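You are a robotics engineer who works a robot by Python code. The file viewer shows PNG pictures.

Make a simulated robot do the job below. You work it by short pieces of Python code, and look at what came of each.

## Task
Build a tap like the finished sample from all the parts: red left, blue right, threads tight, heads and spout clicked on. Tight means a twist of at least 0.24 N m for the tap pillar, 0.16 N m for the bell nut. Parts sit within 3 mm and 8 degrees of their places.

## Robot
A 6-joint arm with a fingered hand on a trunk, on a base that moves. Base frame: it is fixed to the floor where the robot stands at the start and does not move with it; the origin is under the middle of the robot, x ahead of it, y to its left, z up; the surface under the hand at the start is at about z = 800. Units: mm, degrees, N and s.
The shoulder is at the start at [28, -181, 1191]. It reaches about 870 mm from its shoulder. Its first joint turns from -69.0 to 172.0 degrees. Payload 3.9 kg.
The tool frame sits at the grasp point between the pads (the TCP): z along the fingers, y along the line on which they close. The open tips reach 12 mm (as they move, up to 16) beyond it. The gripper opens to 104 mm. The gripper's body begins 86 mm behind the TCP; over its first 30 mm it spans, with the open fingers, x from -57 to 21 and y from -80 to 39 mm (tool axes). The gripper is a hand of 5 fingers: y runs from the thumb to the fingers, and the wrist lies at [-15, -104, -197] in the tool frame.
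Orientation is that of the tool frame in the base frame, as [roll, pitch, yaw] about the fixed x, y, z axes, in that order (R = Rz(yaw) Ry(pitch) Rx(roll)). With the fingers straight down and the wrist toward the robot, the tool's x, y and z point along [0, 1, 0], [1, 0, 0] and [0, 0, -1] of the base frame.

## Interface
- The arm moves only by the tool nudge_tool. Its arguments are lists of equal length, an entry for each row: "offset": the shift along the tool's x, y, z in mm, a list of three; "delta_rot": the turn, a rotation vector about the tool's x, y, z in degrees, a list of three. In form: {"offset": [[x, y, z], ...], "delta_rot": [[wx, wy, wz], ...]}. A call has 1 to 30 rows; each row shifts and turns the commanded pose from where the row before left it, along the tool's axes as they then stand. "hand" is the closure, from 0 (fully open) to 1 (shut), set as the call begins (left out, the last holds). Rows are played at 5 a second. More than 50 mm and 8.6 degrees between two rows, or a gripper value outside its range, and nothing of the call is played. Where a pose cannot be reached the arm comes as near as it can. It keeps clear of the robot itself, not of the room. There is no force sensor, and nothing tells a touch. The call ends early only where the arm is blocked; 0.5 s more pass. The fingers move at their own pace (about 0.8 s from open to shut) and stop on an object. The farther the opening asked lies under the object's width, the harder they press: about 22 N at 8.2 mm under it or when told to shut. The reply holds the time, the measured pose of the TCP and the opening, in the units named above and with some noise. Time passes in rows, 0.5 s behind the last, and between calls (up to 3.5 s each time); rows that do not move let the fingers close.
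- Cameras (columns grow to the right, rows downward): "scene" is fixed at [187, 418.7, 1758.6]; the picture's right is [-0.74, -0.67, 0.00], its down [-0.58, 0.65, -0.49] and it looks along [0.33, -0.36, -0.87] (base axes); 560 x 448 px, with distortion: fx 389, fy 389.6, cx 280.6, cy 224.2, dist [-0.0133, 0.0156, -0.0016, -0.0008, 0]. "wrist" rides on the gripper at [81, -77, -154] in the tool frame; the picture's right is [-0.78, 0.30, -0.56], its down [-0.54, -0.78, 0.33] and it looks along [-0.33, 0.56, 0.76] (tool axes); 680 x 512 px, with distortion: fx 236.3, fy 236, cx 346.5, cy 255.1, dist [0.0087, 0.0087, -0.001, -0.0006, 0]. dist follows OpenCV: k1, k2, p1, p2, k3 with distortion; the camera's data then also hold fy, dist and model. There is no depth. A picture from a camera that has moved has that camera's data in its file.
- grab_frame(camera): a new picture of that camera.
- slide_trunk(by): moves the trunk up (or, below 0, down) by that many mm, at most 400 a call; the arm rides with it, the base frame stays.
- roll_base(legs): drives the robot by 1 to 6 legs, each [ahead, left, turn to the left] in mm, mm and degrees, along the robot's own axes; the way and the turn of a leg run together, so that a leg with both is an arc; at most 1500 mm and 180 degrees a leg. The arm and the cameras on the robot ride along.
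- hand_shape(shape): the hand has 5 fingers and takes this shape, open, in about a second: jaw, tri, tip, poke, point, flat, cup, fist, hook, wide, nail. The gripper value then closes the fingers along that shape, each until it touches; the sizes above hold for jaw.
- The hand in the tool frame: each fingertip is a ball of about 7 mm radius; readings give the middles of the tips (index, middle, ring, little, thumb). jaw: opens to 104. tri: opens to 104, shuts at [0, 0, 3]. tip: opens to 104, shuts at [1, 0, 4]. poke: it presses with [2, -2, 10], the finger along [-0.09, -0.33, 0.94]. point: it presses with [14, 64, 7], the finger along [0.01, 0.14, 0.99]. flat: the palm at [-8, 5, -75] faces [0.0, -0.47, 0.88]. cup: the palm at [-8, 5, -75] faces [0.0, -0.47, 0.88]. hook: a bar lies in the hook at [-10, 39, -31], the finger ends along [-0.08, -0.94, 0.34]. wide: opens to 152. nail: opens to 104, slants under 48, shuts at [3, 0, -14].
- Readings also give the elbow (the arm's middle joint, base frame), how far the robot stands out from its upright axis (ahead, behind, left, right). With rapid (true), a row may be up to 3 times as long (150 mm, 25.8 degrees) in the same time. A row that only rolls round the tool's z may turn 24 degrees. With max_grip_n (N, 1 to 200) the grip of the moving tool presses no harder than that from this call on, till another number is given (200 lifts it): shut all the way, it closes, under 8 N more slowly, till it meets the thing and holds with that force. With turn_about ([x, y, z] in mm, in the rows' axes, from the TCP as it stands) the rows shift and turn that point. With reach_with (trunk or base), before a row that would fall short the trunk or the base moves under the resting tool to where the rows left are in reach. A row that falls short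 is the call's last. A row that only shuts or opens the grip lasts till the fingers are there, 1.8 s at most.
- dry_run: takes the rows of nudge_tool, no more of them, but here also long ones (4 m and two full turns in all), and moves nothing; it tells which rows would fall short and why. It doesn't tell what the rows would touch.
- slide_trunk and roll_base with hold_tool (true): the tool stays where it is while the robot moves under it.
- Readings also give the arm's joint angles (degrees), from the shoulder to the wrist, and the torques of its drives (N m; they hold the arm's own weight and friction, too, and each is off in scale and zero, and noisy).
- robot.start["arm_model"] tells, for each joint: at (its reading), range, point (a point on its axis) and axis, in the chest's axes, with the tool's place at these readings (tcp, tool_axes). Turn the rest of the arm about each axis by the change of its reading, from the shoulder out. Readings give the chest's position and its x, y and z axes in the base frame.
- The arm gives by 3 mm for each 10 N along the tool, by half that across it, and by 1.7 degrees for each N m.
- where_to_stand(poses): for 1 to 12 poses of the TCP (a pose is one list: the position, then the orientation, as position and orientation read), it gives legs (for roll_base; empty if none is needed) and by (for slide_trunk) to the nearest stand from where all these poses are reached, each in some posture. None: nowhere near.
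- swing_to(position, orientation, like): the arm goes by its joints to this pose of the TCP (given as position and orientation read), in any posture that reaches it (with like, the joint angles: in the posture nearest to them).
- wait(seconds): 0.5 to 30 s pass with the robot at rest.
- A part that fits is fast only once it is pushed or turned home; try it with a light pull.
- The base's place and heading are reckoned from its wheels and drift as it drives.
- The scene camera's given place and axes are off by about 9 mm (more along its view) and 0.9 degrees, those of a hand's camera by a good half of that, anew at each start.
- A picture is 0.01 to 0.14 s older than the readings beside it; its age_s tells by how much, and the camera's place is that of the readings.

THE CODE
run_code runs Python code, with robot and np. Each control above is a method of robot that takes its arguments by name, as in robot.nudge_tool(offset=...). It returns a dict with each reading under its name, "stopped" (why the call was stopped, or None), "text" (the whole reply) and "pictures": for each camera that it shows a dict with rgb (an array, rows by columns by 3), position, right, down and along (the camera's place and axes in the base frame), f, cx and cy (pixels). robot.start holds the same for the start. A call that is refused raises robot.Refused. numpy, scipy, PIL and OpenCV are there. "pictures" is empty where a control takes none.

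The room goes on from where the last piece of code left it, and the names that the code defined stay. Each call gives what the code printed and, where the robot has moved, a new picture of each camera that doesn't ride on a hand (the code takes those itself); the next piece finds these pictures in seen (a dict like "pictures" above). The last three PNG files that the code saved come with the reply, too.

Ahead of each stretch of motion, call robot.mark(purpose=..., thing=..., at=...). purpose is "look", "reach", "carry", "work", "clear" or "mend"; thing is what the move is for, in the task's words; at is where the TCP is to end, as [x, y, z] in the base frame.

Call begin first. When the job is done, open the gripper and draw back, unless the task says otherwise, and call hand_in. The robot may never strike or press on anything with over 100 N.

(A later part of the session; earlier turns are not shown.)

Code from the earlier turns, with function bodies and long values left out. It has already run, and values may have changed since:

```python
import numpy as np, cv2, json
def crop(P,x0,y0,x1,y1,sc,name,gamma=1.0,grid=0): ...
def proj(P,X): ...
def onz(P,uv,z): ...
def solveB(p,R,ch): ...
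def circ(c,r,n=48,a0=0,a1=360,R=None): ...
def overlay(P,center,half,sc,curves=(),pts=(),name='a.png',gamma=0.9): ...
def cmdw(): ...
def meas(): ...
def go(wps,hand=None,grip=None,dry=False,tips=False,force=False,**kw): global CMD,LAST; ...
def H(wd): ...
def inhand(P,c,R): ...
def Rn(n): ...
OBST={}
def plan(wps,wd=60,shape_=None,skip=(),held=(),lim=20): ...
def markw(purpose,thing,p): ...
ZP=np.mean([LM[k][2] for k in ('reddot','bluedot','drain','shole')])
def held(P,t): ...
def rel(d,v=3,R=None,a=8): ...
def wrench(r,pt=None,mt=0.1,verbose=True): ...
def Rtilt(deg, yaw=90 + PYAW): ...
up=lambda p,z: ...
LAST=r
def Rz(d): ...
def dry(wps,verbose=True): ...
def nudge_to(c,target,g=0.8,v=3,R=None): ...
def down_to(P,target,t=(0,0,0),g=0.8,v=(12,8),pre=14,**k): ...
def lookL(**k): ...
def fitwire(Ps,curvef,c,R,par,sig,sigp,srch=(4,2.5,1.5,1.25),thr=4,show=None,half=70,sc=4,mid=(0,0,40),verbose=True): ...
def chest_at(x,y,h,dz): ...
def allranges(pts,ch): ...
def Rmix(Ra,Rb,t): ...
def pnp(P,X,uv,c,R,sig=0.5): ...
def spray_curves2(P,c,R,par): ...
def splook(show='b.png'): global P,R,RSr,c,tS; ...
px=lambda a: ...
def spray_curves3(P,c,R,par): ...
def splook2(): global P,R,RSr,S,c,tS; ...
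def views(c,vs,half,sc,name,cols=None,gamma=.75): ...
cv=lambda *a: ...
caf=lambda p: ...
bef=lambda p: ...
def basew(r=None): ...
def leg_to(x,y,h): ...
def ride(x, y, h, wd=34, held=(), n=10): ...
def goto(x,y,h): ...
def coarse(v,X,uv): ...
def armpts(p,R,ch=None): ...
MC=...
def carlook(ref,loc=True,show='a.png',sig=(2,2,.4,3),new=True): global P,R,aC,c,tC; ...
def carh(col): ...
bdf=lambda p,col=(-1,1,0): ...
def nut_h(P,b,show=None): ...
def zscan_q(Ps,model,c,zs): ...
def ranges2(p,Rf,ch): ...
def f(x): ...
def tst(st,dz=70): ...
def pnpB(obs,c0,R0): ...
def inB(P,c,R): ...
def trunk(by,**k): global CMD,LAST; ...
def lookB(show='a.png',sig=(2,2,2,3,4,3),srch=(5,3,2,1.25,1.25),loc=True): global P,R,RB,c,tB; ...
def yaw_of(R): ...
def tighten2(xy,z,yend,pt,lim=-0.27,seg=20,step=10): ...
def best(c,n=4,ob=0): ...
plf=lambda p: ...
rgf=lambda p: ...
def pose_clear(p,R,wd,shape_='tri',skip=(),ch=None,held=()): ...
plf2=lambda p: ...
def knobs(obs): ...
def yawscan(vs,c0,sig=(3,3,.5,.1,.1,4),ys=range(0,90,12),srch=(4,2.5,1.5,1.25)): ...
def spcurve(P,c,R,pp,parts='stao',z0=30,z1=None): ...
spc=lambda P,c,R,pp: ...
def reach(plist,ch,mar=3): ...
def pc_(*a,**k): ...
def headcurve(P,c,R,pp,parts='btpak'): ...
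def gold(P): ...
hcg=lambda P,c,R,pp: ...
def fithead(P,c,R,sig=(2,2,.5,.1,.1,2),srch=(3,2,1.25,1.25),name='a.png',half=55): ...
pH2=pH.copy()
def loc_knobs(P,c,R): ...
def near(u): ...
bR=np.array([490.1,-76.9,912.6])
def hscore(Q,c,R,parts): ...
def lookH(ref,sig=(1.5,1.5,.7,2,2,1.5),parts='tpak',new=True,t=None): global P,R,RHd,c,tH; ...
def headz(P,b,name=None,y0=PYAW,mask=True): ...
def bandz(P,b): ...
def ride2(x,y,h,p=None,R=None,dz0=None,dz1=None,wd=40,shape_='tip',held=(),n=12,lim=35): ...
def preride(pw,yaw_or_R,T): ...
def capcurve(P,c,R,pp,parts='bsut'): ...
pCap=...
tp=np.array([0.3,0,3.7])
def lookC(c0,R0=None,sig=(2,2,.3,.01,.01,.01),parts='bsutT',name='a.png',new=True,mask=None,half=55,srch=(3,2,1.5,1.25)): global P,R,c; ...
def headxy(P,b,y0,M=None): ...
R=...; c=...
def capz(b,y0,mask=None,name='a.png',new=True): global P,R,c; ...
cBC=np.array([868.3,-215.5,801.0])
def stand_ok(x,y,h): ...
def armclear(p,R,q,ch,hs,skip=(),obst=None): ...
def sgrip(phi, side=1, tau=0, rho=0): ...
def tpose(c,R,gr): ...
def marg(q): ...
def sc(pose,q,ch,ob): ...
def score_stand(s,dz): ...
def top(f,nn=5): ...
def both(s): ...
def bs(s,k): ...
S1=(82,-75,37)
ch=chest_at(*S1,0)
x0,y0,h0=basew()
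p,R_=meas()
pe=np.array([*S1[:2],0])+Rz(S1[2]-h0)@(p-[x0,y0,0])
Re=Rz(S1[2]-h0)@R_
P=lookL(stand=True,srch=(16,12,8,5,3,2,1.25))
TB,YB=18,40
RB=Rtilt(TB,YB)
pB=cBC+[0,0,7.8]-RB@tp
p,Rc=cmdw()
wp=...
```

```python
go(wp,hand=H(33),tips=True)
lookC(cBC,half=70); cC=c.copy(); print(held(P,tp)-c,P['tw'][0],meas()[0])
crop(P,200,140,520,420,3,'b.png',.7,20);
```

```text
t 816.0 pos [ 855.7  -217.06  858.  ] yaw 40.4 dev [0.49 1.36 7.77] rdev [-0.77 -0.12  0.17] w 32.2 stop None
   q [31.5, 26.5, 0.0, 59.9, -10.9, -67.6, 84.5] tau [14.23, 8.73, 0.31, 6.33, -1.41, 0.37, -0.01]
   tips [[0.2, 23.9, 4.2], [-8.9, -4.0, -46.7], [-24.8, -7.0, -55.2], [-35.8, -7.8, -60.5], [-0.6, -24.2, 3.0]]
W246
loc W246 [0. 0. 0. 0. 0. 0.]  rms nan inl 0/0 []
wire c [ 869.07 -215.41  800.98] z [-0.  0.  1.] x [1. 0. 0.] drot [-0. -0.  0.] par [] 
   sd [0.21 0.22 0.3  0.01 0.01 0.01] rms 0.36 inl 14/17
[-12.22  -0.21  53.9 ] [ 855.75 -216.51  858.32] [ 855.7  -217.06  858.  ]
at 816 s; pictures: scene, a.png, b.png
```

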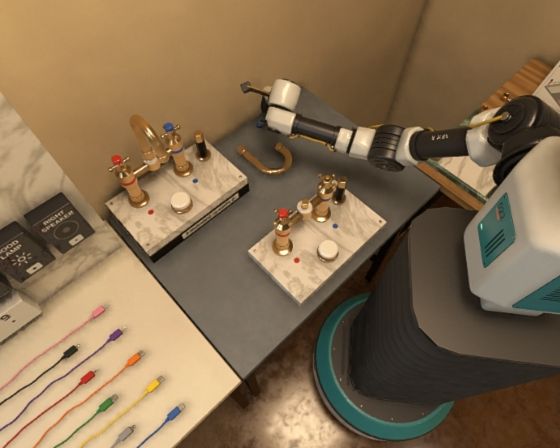

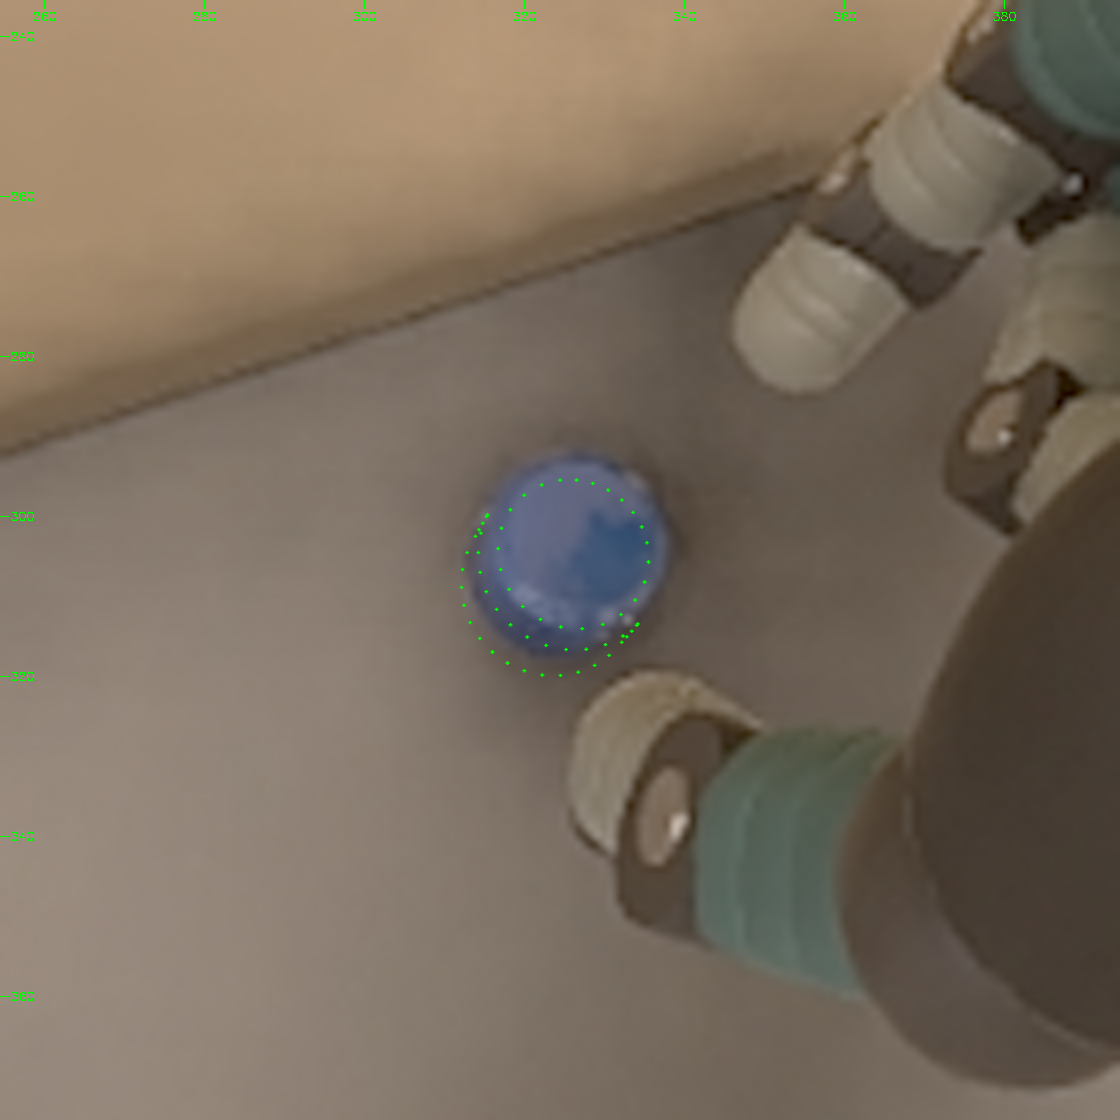

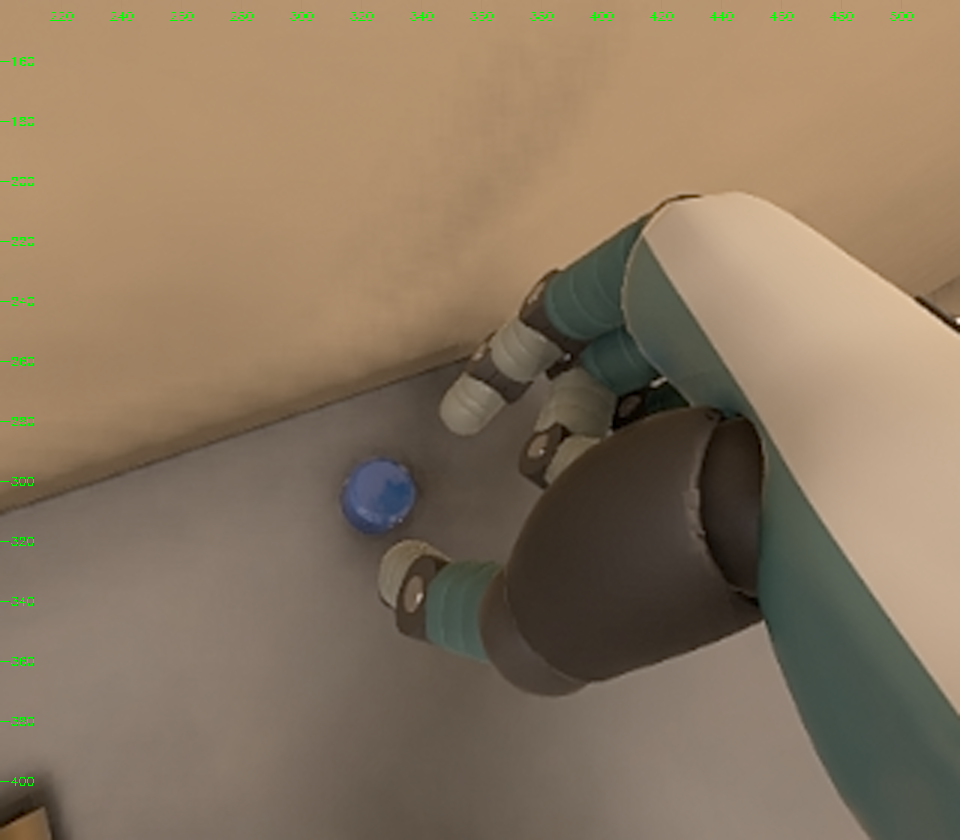

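```python
def blue(P):
    Q=dict(P); a=P['rgb'].astype(np.float32); s=(a[...,2]-a[...,0])/(a.sum(2)+30); g=np.clip((s+0.05)/0.17,0,1)
    Q['rgb']=np.repeat((g*200)[...,None],3,2).astype(np.float32); Q.pop('img',None); return Q
def capsil(P,c,R,pp,n=48):
    # outline of the convex cap
    r,h1,r2,h2=pCap; a=np.radians(np.arange(0,360,3)); ring=lambda r,z:np.c_[r*np.cos(a),r*np.sin(a),z+0*a]
    X=np.r_[ring(r,0),ring(r,h1),ring(r2,h2)]; uv=proj(P,c+X@R.T); from scipy.spatial import ConvexHull
    v=ConvexHull(uv).vertices; Y=X[np.r_[v,v[0]]]; U=uv[np.r_[v,v[0]]]; s=np.r_[0,np.cumsum(np.linalg.norm(np.diff(U,axis=0),axis=1))]; t=np.linspace(0,s[-1],n,endpoint=False)
    f=lambda t:np.c_[[np.interp(t%s[-1],s,Y[:,i]) for i in range(3)]].T
    T=f(t+.5)-f(t-.5); return f(t),T/np.linalg.norm(T,axis=1)[:,None]
def lookB(c0,R0=None,sig=(3,3,.3,.01,.01,.01),name='a.png',new=True,mask=None,half=45,srch=(4,3,2,1.5)):
    global P,c,R
    if new: P=lookL()
    if mask is not None: P['mask']=mask
    if callable(c0): c0,R0=c0(P)
    c,R,_=fitwire([blue(P)],capsil,c0,np.eye(3) if R0 is None else R0,[],sig,[],srch=srch)
    return overlay(P,c+R@[0,0,6],half,10,[c+capsil(P,c,R,[])[0]@R.T,c+capcurve(P,c,R,pCap,'uT')[0]@R.T],name=name,gamma=.6)
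lookB(cC,new=False); cC=c.copy()
print(onz(P,np.array([(256,292),(300,277),(352,259.5)]),801))
```

```text
wire c [ 870.46 -217.09  800.89] z [0. 0. 1.] x [ 1. -0. -0.] drot [-0.  0. -0.] par [] 
   sd [0.17 0.19 0.3  0.01 0.01 0.01] rms 0.29 inl 25/29
[[ 911.3  -165.89  801.  ]
 [ 908.7  -209.59  801.  ]
 [ 904.65 -273.04  801.  ]]
at 816 s; pictures: a.png
```

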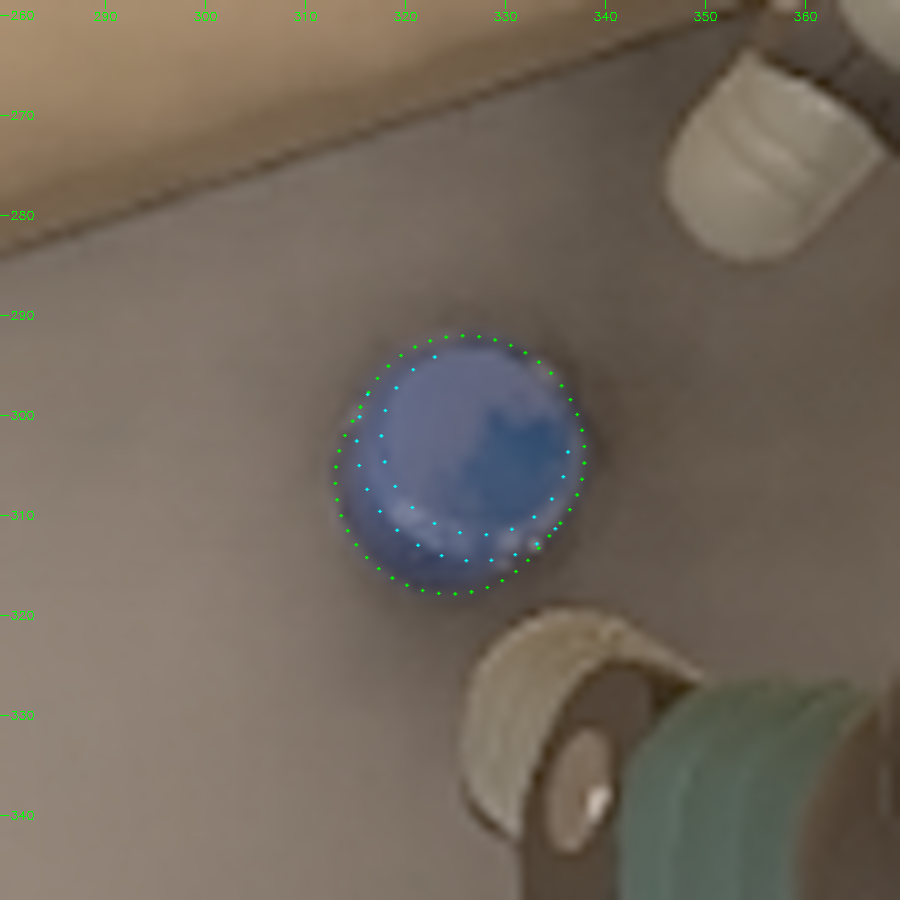

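```python
tp=np.array([0,0,3.7])
down_to(P,np.r_[cC[:2],800.9+9.0],tp,g=0.95,v=(14,6),tips=True); wrench(LAST)
lookB(cC); print(held(P,tp)-c,P['tw'][0],meas()[0])
```

```text
t 817.6 pos [ 869.18 -218.47  812.8 ] yaw 40.5 dev [0.84 1.15 7.46] rdev [-0.71 -0.34  0.24] w 32.4 stop None
   q [36.6, 24.5, 0.0, 43.3, -15.1, -55.8, 87.0] tau [15.25, 7.62, 0.36, 5.47, -1.1, 0.49, -0.09]
   tips [[0.2, 23.9, 4.2], [-8.9, -4.0, -46.7], [-24.8, -7.0, -55.2], [-35.8, -7.8, -60.5], [-0.6, -24.2, 3.0]]
   F [ 1.3  0.2 -2.2] M [-0.03  0.01  0.06] sd Mz 0.07 dtau [-0.33 -0.76 -0.66  0.15  0.05 -0.07]
W247
loc W247 [0. 0. 0. 0. 0. 0.]  rms nan inl 0/0 []
wire c [ 870.28 -218.25  800.81] z [0. 0. 1.] x [ 1.  0. -0.] drot [-0.  0.  0.] par [] 
   sd [0.13 0.18 0.29 0.01 0.01 0.01] rms 0.26 inl 21/22
[0.51 0.01 9.31] [ 869.9  -218.94  813.64] [ 869.18 -218.47  812.8 ]
at 818 s; pictures: scene, a.png
```

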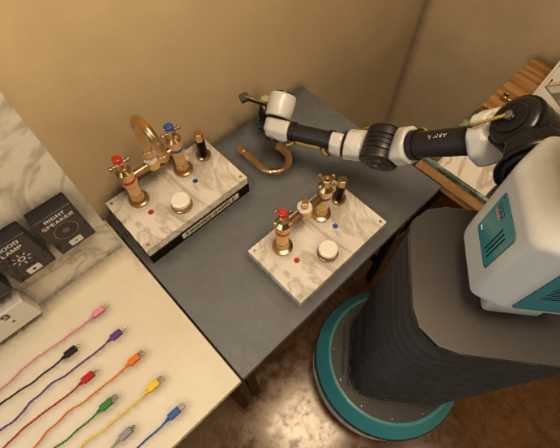

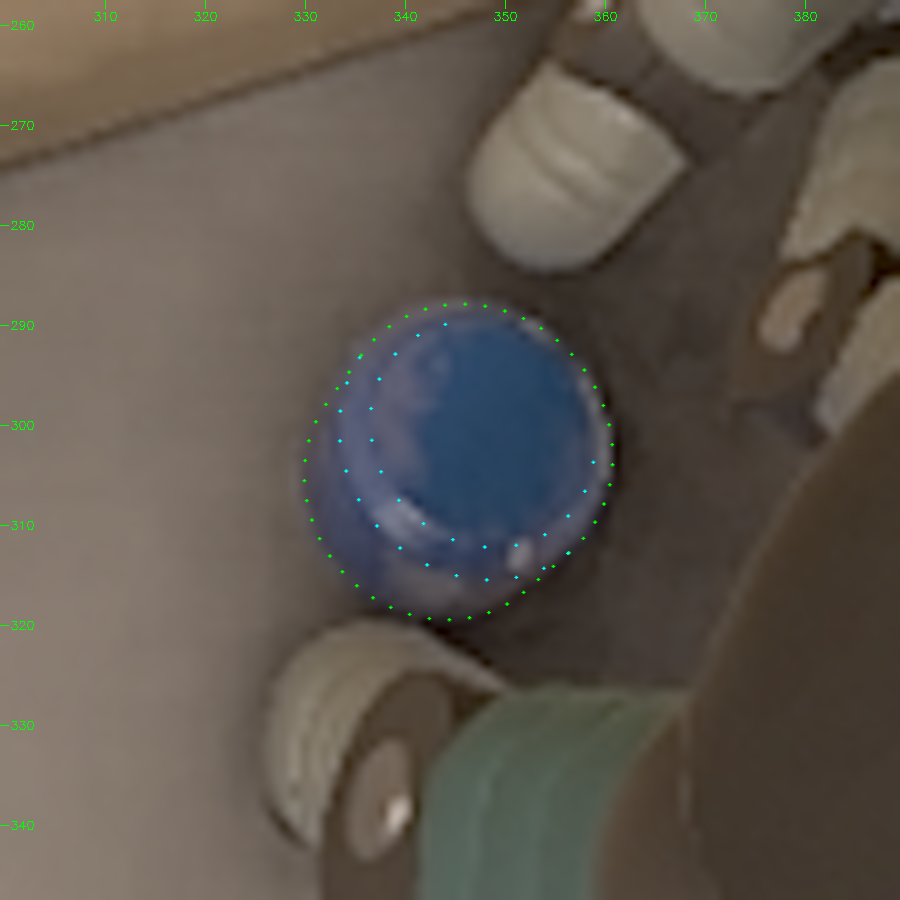

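```python
cC=c.copy()
go([rel([-0.4,0,-1.2],2),(None,3)],hand=1,grip=15,tips=True); wrench(LAST)
MC3=MC.copy(); MC3[:306]=0; MC3[:,:328]=0
lookB(cC,sig=(2,2,.3,1,1,.01),mask=MC3); print(held(P,tp)-c); tC,aC=inhand(P,c,R)
x0,y0,h0=basew(); ch80=chest_at(x0,y0,h0,80)
for z in (ZP+173.5,ZP+190,ZP+215):
    print(z,ranges2(up(bR,z+3.5),lambda y:Rtilt(TB,y),ch80))
for y in (140,150,160,170,180,190): print(y,[ (lambda q:None if q is None else q.round().astype(int).tolist())(solveB(up(bR,z),Rtilt(TB,y),ch80)) for z in (1008,1030)])
```

```text
t 818.8 pos [ 869.28 -218.18  812.3 ] yaw 40.5 dev [1.34 1.45 8.16] rdev [-0.65 -0.42  0.24] w 15.4 stop None
   q [36.6, 24.5, 0.0, 43.1, -15.0, -55.5, 87.1] tau [13.16, 8.17, 0.31, 4.68, -1.08, 0.04, -0.07]
   tips [[0.3, 13.4, 4.0], [-9.3, -4.6, -48.6], [-25.1, -7.5, -57.5], [-36.4, -8.0, -64.2], [1.4, -17.4, 3.2]]
   F [ 0.4 -1.3 -3.4] M [-0.03 -0.03 -0.04] sd Mz 0.07 dtau [-2.42 -0.22 -1.45  0.16 -0.4  -0.05]
W248
loc W248 [0. 0. 0. 0. 0. 0.]  rms nan inl 0/0 []
wire c [ 868.77 -216.65  800.77] z [-0.  0.  1.] x [1. 0. 0.] drot [-0.06 -0.01 -0.  ] par [] 
   sd [0.23 0.22 0.3  0.99 0.98 0.01] rms 0.15 inl 13/13
[ 2.18 -0.53  8.69]
in hand [-3.93 -1.91 11.54] axis [ 0.31  0.01 -0.95] tilt 18.0
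1004.2842582640061 100..100|120..200
1020.7842582640061 130..200
1045.784258264006 140..200
140 [[-18, 47, 138, 49, -66, 26], [-19, 55, 140, 51, -63, 32]]
150 [[-15, 51, 135, 60, -66, 15], [-15, 57, 137, 63, -62, 20]]
160 [[-11, 50, 131, 70, -70, 3], [-10, 56, 133, 73, -68, 7]]
170 [[-5, 47, 127, 77, -78, -8], [-4, 52, 129, 80, -77, -5]]
180 [[0, 43, 123, 80, -88, -17], [2, 47, 125, 84, -87, -14]]
190 [[5, 39, 119, 82, -98, -26], [7, 41, 121, 85, -98, -23]]
at 819 s; pictures: scene, a.png
```

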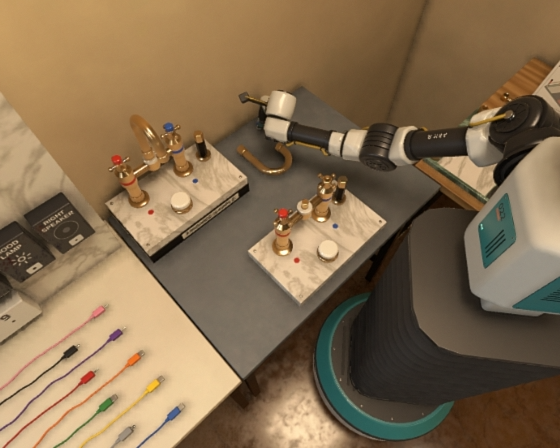

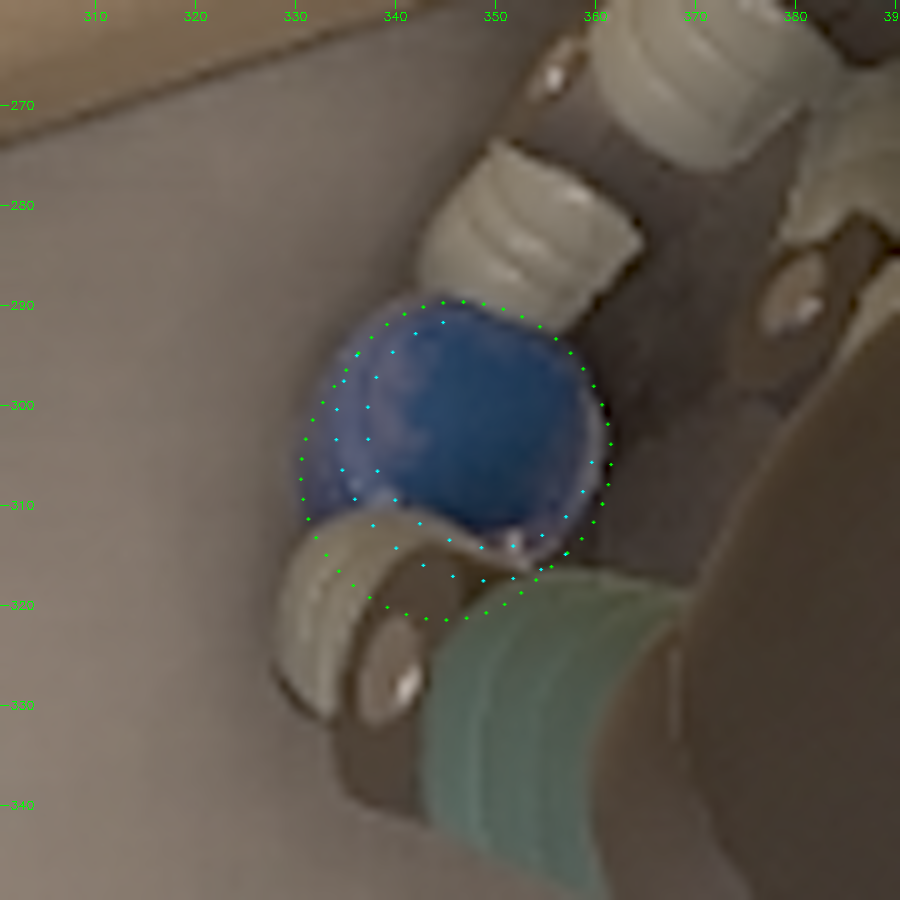

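```python
OBST.pop('bluecap'); p,Rc=cmdw()
markw('carry','blue cap',up(bR,1008))
go([(p+[-2,0,14],Rc,7,8),(p+[-30,0,55],Rc,22,8)],tips=True)
if LAST['width']>12:
    trunk(78)
    lookB(lambda P:(held(P,tC),Rn(P['tw'][1]@aC)),sig=(1.5,1.5,1,4,4,.01),mask=MC3); print(inhand(P,c,R))
    p,Rc=cmdw(); YR=168; RR=Rtilt(TB,YR); hC=[(-2,-2,6,12,'cap')]
    wp=[(np.array([720,-175,1010.]),Rtilt(TB,88),35,8.4),(np.array([590,-110,1040.]),Rtilt(TB,140),35,8.4),(np.array([500,-79,1035.]),RR,25,8),(np.array([490,-77,1026.]),RR,14,8)]
    Q=plan(wp,18,'tip',held=hC,lim=30); dry(wp); print(np.round(Q)[::2])
```

```text
t 820.7 pos [ 838.64 -220.69  862.9 ] yaw 40.4 dev [ 0.7  -1.06  3.76] rdev [-0.78 -0.26  0.14] w 14.2 stop None
   q [27.3, 27.6, 0.0, 67.1, -9.4, -71.2, 85.1] tau [14.12, 10.31, 0.38, 6.07, -1.25, 0.39, -0.09]
   tips [[1.3, 13.8, 4.4], [-7.8, -2.0, -58.8], [-25.1, -4.2, -65.7], [-36.7, -5.9, -70.3], [1.4, -17.4, 3.2]]
822.2 None [-445.0, 12.0] [71.2, -100.3, 1341.3] [ 839.16 -219.4   941.7 ] 14.2 [[1.3, 13.8, 4.4], [-7.8, -2.0, -58.8], [-25.1, -4.2, -65.7], [-36.7, -5.9, -70.3], [1.4, -17.4, 3.2]]
W249
loc W249 [-0.38  0.   -0.5  -0.03 -0.07  0.02]  rms 0.13 inl 7/7 ['esR']
wire c [ 836.92 -216.81  930.1 ] z [0.06 0.05 1.  ] x [ 1.   -0.   -0.06] drot [-2.91  3.35 -0.  ] par [] 
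   sd [0.44 0.53 0.94 3.24 2.79 0.01] rms 0.26 inl 14/16
in hand [-3.4  -2.09 12.01] axis [ 0.38  0.01 -0.92] tilt 22.4
(array([-3.4 , -2.09, 12.01]), array([ 0.38,  0.01, -0.92]))
model q min [-39.  29.  75.  -3. -72.  -3.] max [ 22. 121. 132. 106.  -3.  79.] bad [(10, np.float64(1.6)), (11, np.float64(3.4)), (15, np.float64(7.4)), (16, np.float64(15.5)), (17, np.float64(13.0))]
clear postR/cap 4@17, postR/tip 11@17, headR/cap 14@17, stemR/cap 17@17, headR/tip 20@17, stemR/tip 25@17, postR/thumb 28@17, postR/fing 29@17
18 rows
18 would fall short: row 11 (row 11: the arm can't take that pose from this posture; short by 18.0 mm and 6.0 degrees; another posture of the arm reaches the last pose; with reach_with the robot looks for a place from which the rows 
[[ 22.  29.  75.  -3. -71.  79.]
 [ 12.  36.  92.  10. -72.  70.]
 [  2.  46. 104.  24. -68.  64.]
 [ -6.  57. 112.  38. -60.  60.]
 [-14.  69. 117.  49. -49.  54.]
 [-22.  82. 121.  61. -36.  45.]
 [-21.  86. 124.  77. -34.  26.]
 [-31. 106. 127.  97. -17.   9.]
 [-35. 117. 132. 103.  -9.  -2.]]
at 822 s; pictures: scene, a.png
```

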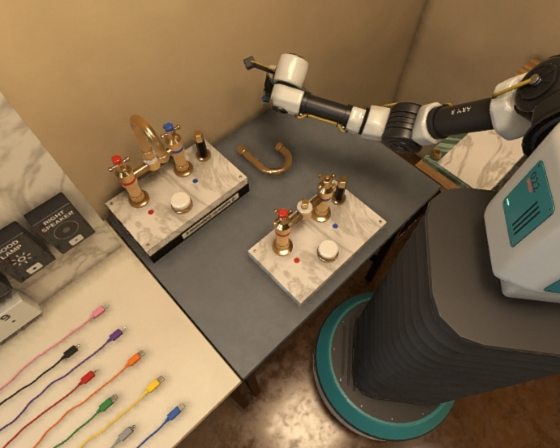

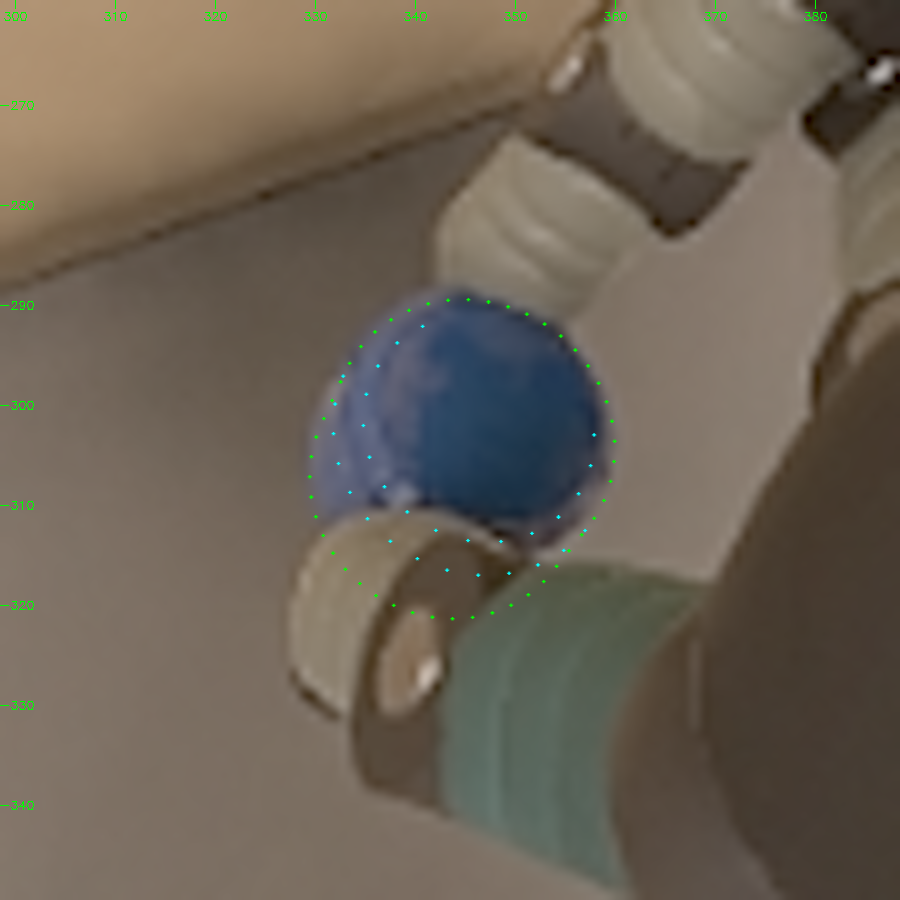

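```python
for YR in (168,176):
  RR=Rtilt(TB,YR)
  for a,b in (((720,-120,985),(590,-45,1025)),((715,-90,980),(585,-25,1025))):
    wp=[(np.array(a,float),Rtilt(TB,92),35,8.4),(np.array(b,float),Rtilt(TB,148),35,8.4),(np.array([503,-72,1031.]),RR,25,8),(np.array([490,-77,1024.]),RR,14,8)]
    Q=plan(wp,18,'tip',held=hC,lim=20); dry(wp); print(np.round(Q)[[6,9,12,14,-2,-1]].astype(int).tolist())
```

```text
model q min [ -8.  28.  72.  -5. -81.  -3.] max [ 23.  60. 131.  82. -67.  80.] bad []
clear postR/cap 2@19, postR/tip 9@19, headR/cap 12@19, stemR/cap 15@19, headR/tip 18@19
20 rows
20 every row is in reach
[[8, 36, 104, 24, -70, 48], [4, 41, 112, 43, -70, 31], [7, 42, 117, 59, -77, 12], [6, 44, 120, 68, -79, 4], [-5, 58, 130, 82, -70, -3], [-8, 60, 131, 82, -67, -3]]
model q min [ -8.  27.  72.  -5. -86.  -3.] max [ 23.  60. 131.  82. -67.  80.] bad []
clear postR/cap 2@19, postR/tip 9@19, headR/cap 12@19, stemR/cap 15@19, headR/tip 18@19
20 rows
20 every row is in reach
[[11, 28, 103, 18, -73, 46], [8, 34, 112, 37, -75, 29], [9, 35, 116, 54, -82, 12], [8, 39, 120, 64, -84, 4], [-5, 58, 130, 82, -70, -3], [-8, 60, 131, 82, -67, -3]]
model q min [ -2.  28.  72.  -5. -82. -11.] max [ 23.  55. 127.  85. -70.  80.] bad []
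clear postR/cap 2@19, postR/tip 9@19, headR/cap 12@19, stemR/cap 15@19, headR/tip 18@19
20 rows
20 every row is in reach
[[8, 36, 104, 24, -70, 48], [4, 41, 112, 43, -70, 31], [7, 42, 117, 59, -77, 12], [6, 44, 119, 69, -80, 2], [0, 53, 126, 85, -79, -11], [-2, 55, 127, 85, -77, -11]]
model q min [ -2.  27.  72.  -5. -86. -11.] max [ 23.  55. 127.  85. -70.  80.] bad []
clear postR/cap 2@19, postR/tip 9@19, headR/cap 12@19, stemR/cap 15@19, headR/tip 18@19
20 rows
20 every row is in reach
[[11, 28, 103, 18, -73, 46], [8, 34, 112, 37, -75, 29], [9, 35, 116, 54, -82, 12], [9, 39, 119, 65, -85, 2], [0, 53, 126, 85, -79, -11], [-2, 55, 127, 85, -77, -11]]
at 822 s; pictures: scene
```

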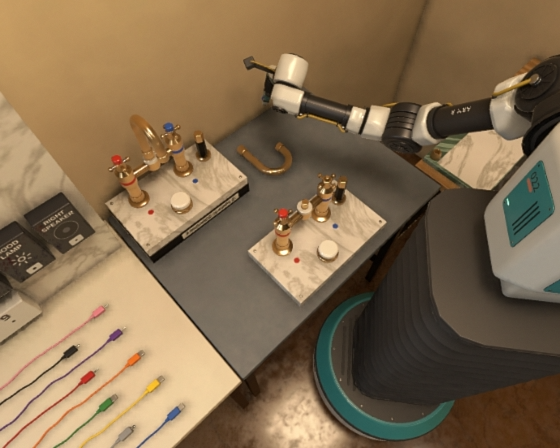

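```python
YR=172; RR=Rtilt(TB,YR)
wp=[(np.array([720,-120,985.]),Rtilt(TB,92),35,8.4),(np.array([590,-48,1025.]),Rtilt(TB,148),35,8.4),(np.array([505,-74,1031.]),RR,25,8),(np.array([489,-78,1025.]),RR,14,8)]
if dry(wp):
    go(wp,tips=True)
    lookB(lambda P:(held(P,tC),Rn(P['tw'][1]@aC)),sig=(1.5,1.5,.7,3,3,.01),mask=MC3); print(inhand(P,c,R)); cC=c.copy(); RC_=R.copy()
    crop(P,260,240,400,380,7,'b.png',.7,10)
```

```text
20 every row is in reach
t 827.3 pos [ 489.43  -80.99 1026.2 ] yaw 172.2 dev [ 0.43 -2.99  1.2 ] rdev [-0.84 -0.49  0.43] w 14.3 stop None
   q [-4.4, 57.3, 0.0, 130.2, 82.9, -73.7, -6.0] tau [7.55, 10.44, 0.25, 3.13, -0.42, 0.6, -0.07]
   tips [[0.2, 14.0, 3.8], [-7.8, -2.0, -58.8], [-25.1, -4.2, -65.7], [-36.7, -5.9, -70.3], [1.4, -17.4, 3.2]]
W250
loc W250 [-0.45 -0.81  0.08  0.11 -0.13  0.02]  rms 0.16 inl 204/214 ['reddot', 'bluedot', 'eF', 'eR', 'eN', 'eL', 'sFL', 'sFR', 'sNR', 'smp_sNL', 'esN']
wire c [ 487.29  -80.89 1013.52] z [-0.01  0.02  1.  ] x [1.   0.   0.01] drot [ 0.15 -0.36  0.  ] par [] 
   sd [0.42 0.45 0.68 2.77 2.75 0.01] rms 0.30 inl 17/19
in hand [-2.8  -1.72 12.04] axis [ 0.32  0.01 -0.95] tilt 18.3
(array([-2.8 , -1.72, 12.04]), array([ 0.31,  0.01, -0.95]))
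at 827 s; pictures: scene, a.png, b.png
```

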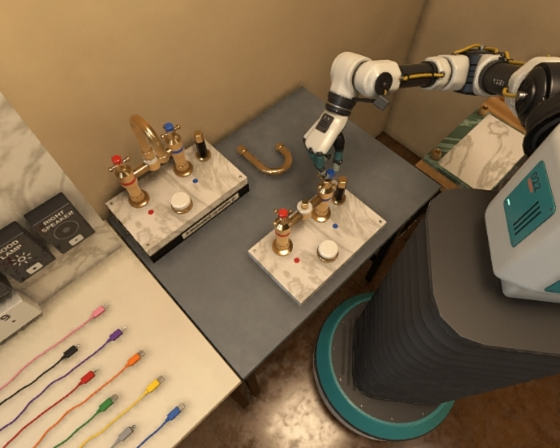

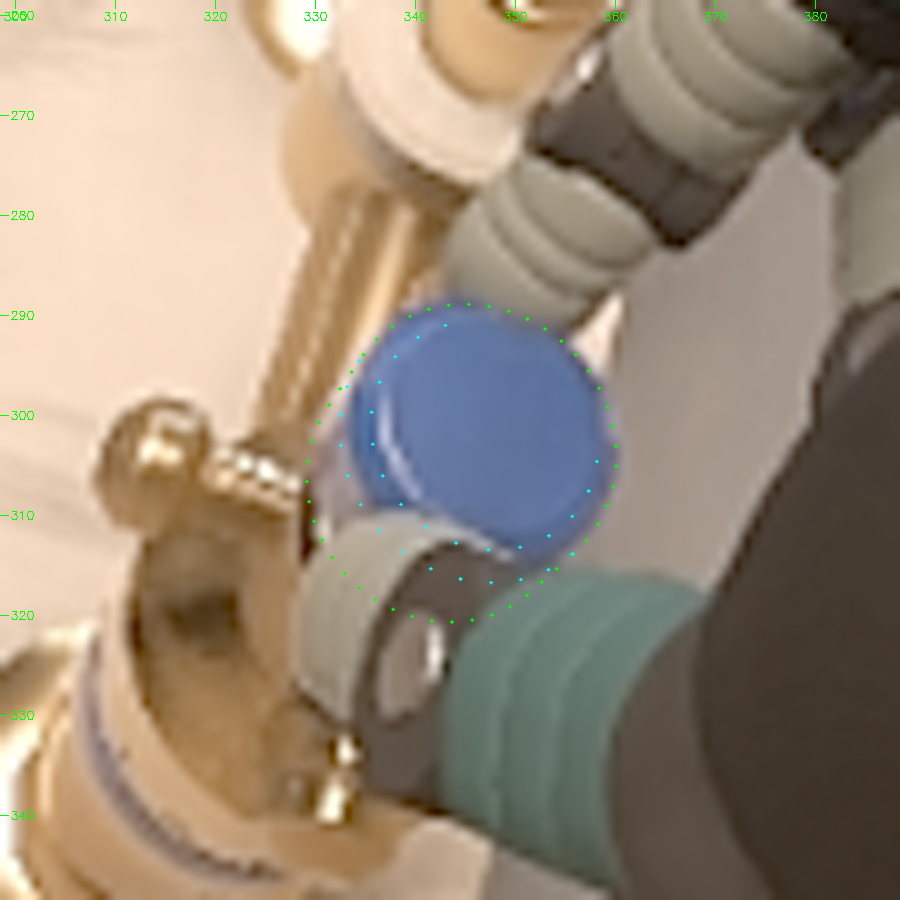

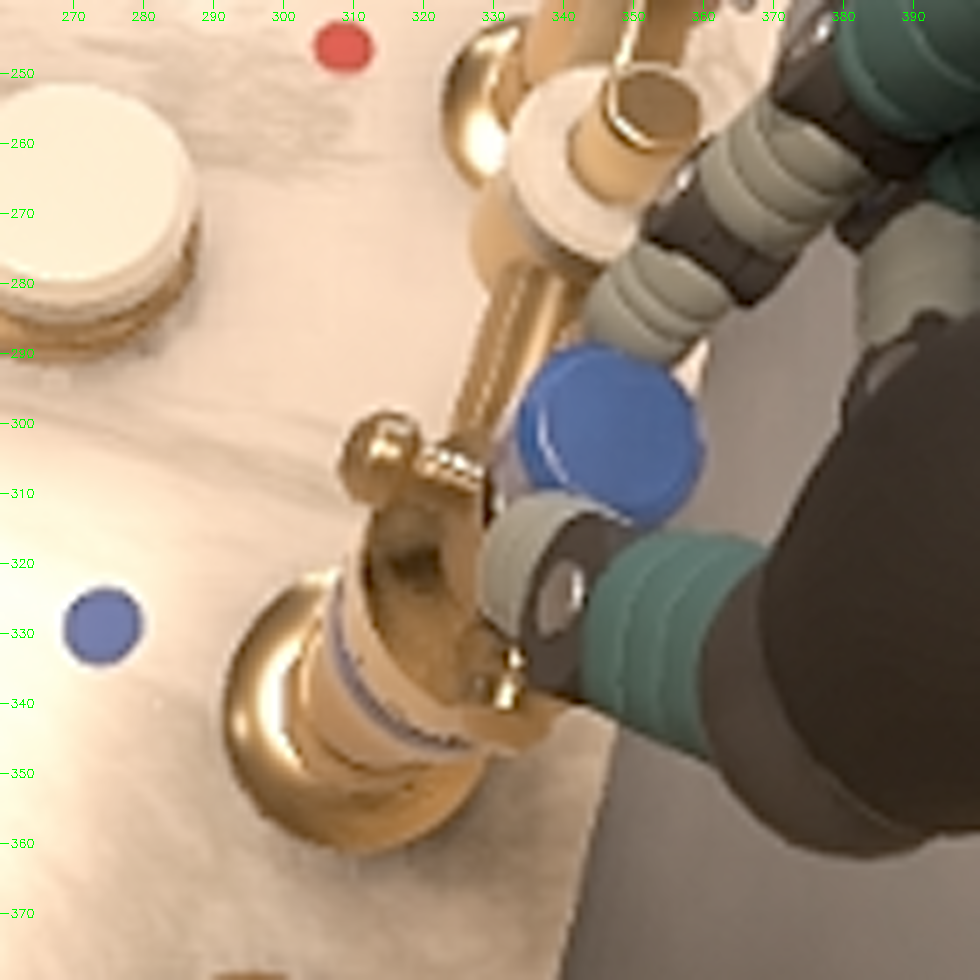

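```python
M=np.zeros((512,680),np.uint8); M[:332,327:]=1; M[:,335:]=1
ch_,Rh_,cb_=headxy(P,bR,-3.5,M)
overlay(P,ch_+[0,0,15],50,9,[ch_+headcurve(P,ch_,Rh_,pH2)[0]@Rh_.T,circ(up(cb_,ZP+128.8),20.94,50),circ(up(cb_,ZP+110.7),20.94,50)],name='a.png',gamma=.8)
P['mask']=MC3; c2,R2,_=fitwire([P],lambda P,c,R,pp:capcurve(P,c,R,pCap,'uTt'),cC,np.eye(3),[],(1,1,.5,2,2,.01),[],srch=(2,1.5,1.25),show='b.png',half=35,sc=12,mid=(0,0,8)); inhand(P,c2,R2)
```

```text
head [490.88 -77.75 970.19] yaw -2.9 nut [491.02 -77.87 941.48]
wire c [ 487.67  -80.21 1013.64] z [-0.01  0.    1.  ] x [1.   0.   0.01] drot [-0.2  -0.26  0.  ] par [] 
   sd [0.42 0.52 0.49 1.83 1.72 0.01] rms 0.15 inl 9/9
in hand [-3.03 -1.   11.82] axis [ 0.31 -0.01 -0.95] tilt 17.9
at 827 s; pictures: a.png, b.png
```

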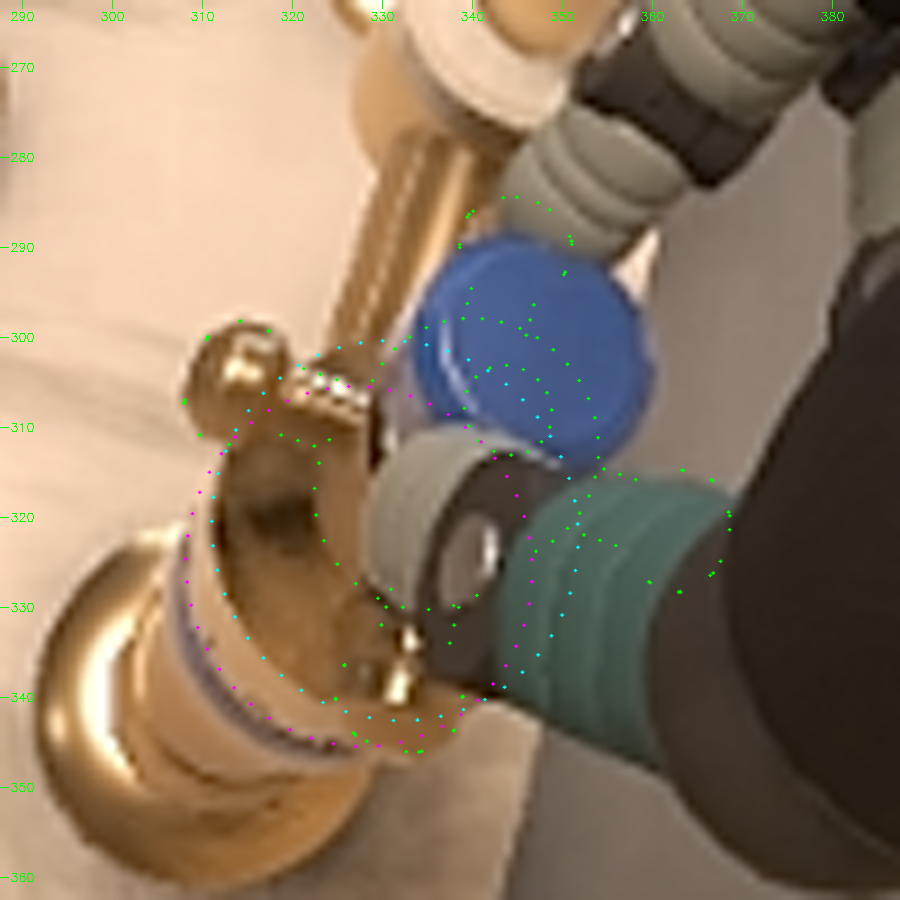

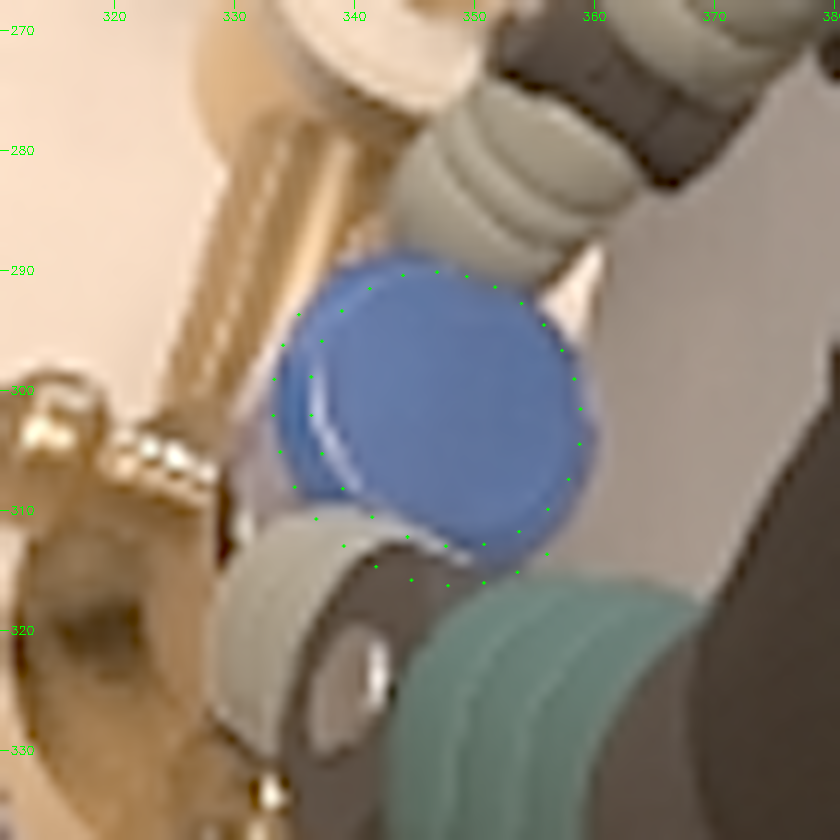

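```python
tC=np.array([-2.95,-1.3,11.9]); cC=held(P,tC); tgt=np.array([490.7,-77.6,1007.0])
go([nudge_to(cC,tgt,g=0.85,v=4)]); wrench(LAST)
P=lookL(); ch_,Rh_,cb_=headxy(P,bR,-3.5,M)
P['mask']=MC3; c2,R2,_=fitwire([P],lambda P,c,R,pp:capcurve(P,c,R,pCap,'uTt'),held(P,tC),np.eye(3),[],(1,1,.5,2,2,.01),[],srch=(2,1.5,1.25)); inhand(P,c2,R2); print(held(P,tC),c2-ch_,c2-cb_)
overlay(P,ch_+[0,0,25],45,10,[ch_+headcurve(P,ch_,Rh_,pH2,'bak')[0]@Rh_.T,circ(up(cb_,ZP+128.8),20.94,50),c2+capcurve(P,c2,R2,pCap,'buTt')[0]@R2.T],name='a.png',gamma=.8);
```

```text
t 828.1 pos [ 492.16  -78.84 1019.4 ] yaw 172.2 dev [ 0.47 -3.3   1.  ] rdev [-0.84 -0.49  0.43] w 14.3 stop None
   q [-3.5, 54.3, 0.0, 129.1, 81.3, -76.0, -7.0] tau [7.56, 10.5, 0.25, 3.45, -0.34, 0.64, -0.08]
   F [ 0.3 -0.4  0.1] M [0.02 0.01 0.07] sd Mz 0.08 dtau [-0.18  0.61 -0.09 -0.02 -0.05 -0.06]
W251
loc W251 [ 0.1  -1.04  0.31  0.16 -0.    0.03]  rms 0.18 inl 210/215 ['reddot', 'bluedot', 'eF', 'eR', 'eN', 'eL', 'sFL', 'sFR', 'sNR', 'sNL', 'smp_sNL', 'esN']
head [490.67 -77.48 970.19] yaw -3.4 nut [490.97 -77.75 941.48]
wire c [ 489.69  -76.79 1007.52] z [-0.    0.01  1.  ] x [1. 0. 0.] drot [-0.57 -0.06  0.  ] par [] 
   sd [0.44 0.53 0.49 1.81 1.79 0.01] rms 0.12 inl 8/8
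in hand [-2.66 -0.43 11.89] axis [ 0.3  -0.   -0.95] tilt 17.7
[ 489.85  -77.68 1007.43] [-0.98  0.69 37.34] [-1.28  0.96 66.04]
at 828 s; pictures: scene, a.png
```

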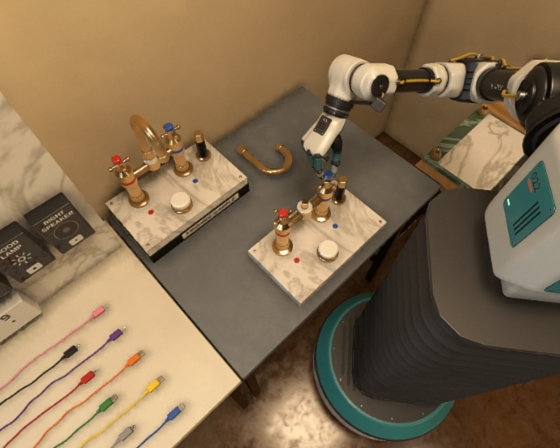

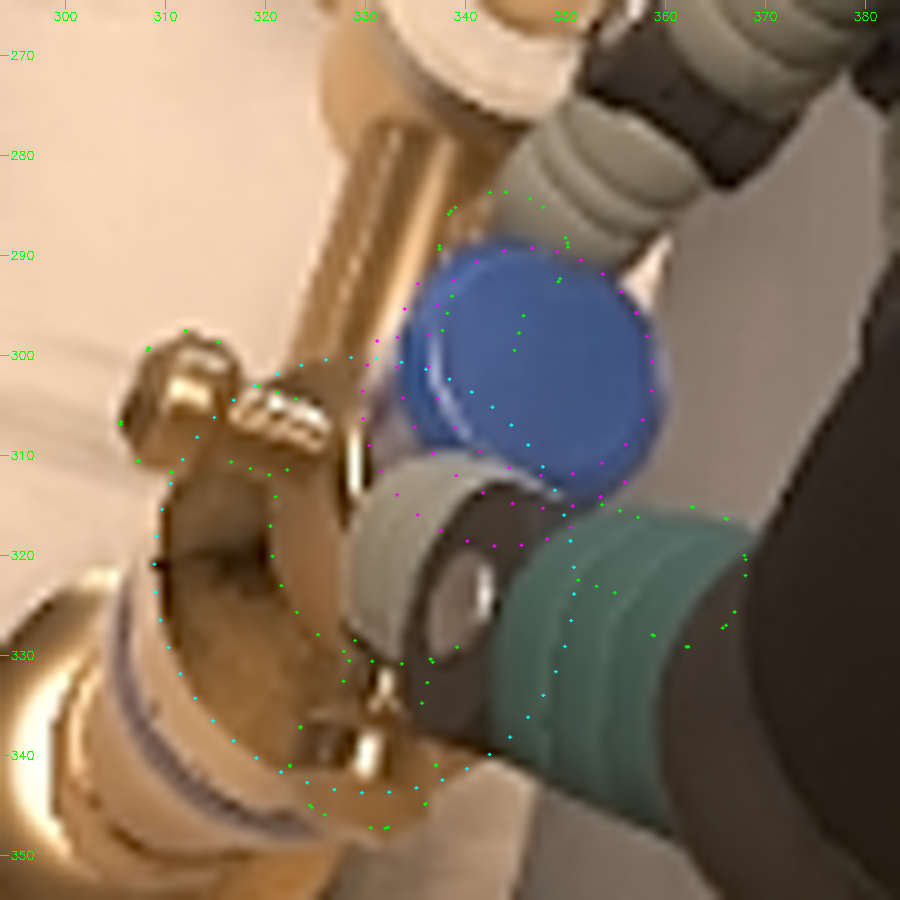

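```python
markw('work','blue cap',up(bR,1008))
go([rel([0.8,-0.2,-3],2),rel([0.8,-0.2,-15.5],3)],tips=True); wrench(LAST)
def capzR(name='a.png',mask=MC3,new=True,parts='uTt'):
    global P,c,R
    if new: P=lookL()
    ch_,Rh_,cb_=headxy(P,bR,-3.5,M); P['mask']=mask
    c,R,_=fitwire([P],lambda P,c,R,pp:capcurve(P,c,R,pCap,parts),up((ch_+cb_)/2,ZP+166.5),np.eye(3),[],(.25,.25,2.5,1,1,.01),[],srch=(3,2,1.5,1.25)); print('cap z %.2f'%(c[2]-ZP),'by hand %.2f'%(held(P,tC)[2]-ZP))
    overlay(P,ch_+[0,0,25],45,10,[ch_+headcurve(P,ch_,Rh_,pH2,'bak')[0]@Rh_.T,circ(up(cb_,ZP+128.8),20.94,50),c+capcurve(P,c,R,pCap,'buTt')[0]@R.T],name=name,gamma=.8)
capzR()
```

```text
t 829.9 pos [ 493.07  -77.95 1007.4 ] yaw 172.2 dev [ 0.58 -2.21  4.5 ] rdev [-0.95 -0.58  0.46] w 15.7 stop None
   q [-3.8, 51.5, 0.0, 127.6, 79.5, -77.2, -9.1] tau [5.79, 9.53, 0.25, 2.14, -0.65, 0.26, -0.23]
   tips [[1.2, 12.9, 2.8], [-7.8, -2.0, -58.8], [-25.1, -4.2, -65.7], [-36.7, -5.9, -70.3], [2.6, -17.5, 2.7]]
   F [ 1.   0.7 -7.4] M [0.02 0.04 0.09] sd Mz 0.08 dtau [-1.95 -0.11 -1.69 -0.37 -0.41 -0.21]
W252
loc W252 [-0.02 -1.64  0.23  0.19 -0.07  0.04]  rms 0.16 inl 232/238 ['reddot', 'bluedot', 'smp_red', 'eF', 'eR', 'eN', 'eL', 'sFL', 'sFR', 'sNR', 'smp_sNL', 'esN']
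head [490.63 -77.78 970.18] yaw -3.3 nut [490.59 -77.56 941.48]
wire c [490.63 -77.67 997.68] z [ 0. -0.  1.] x [ 1.  0. -0.] drot [ 0.07  0.1  -0.  ] par [] 
   sd [0.2  0.24 0.65 0.97 0.81 0.01] rms 0.36 inl 10/12
cap z 166.89 by hand 163.40
at 830 s; pictures: scene, a.png
```

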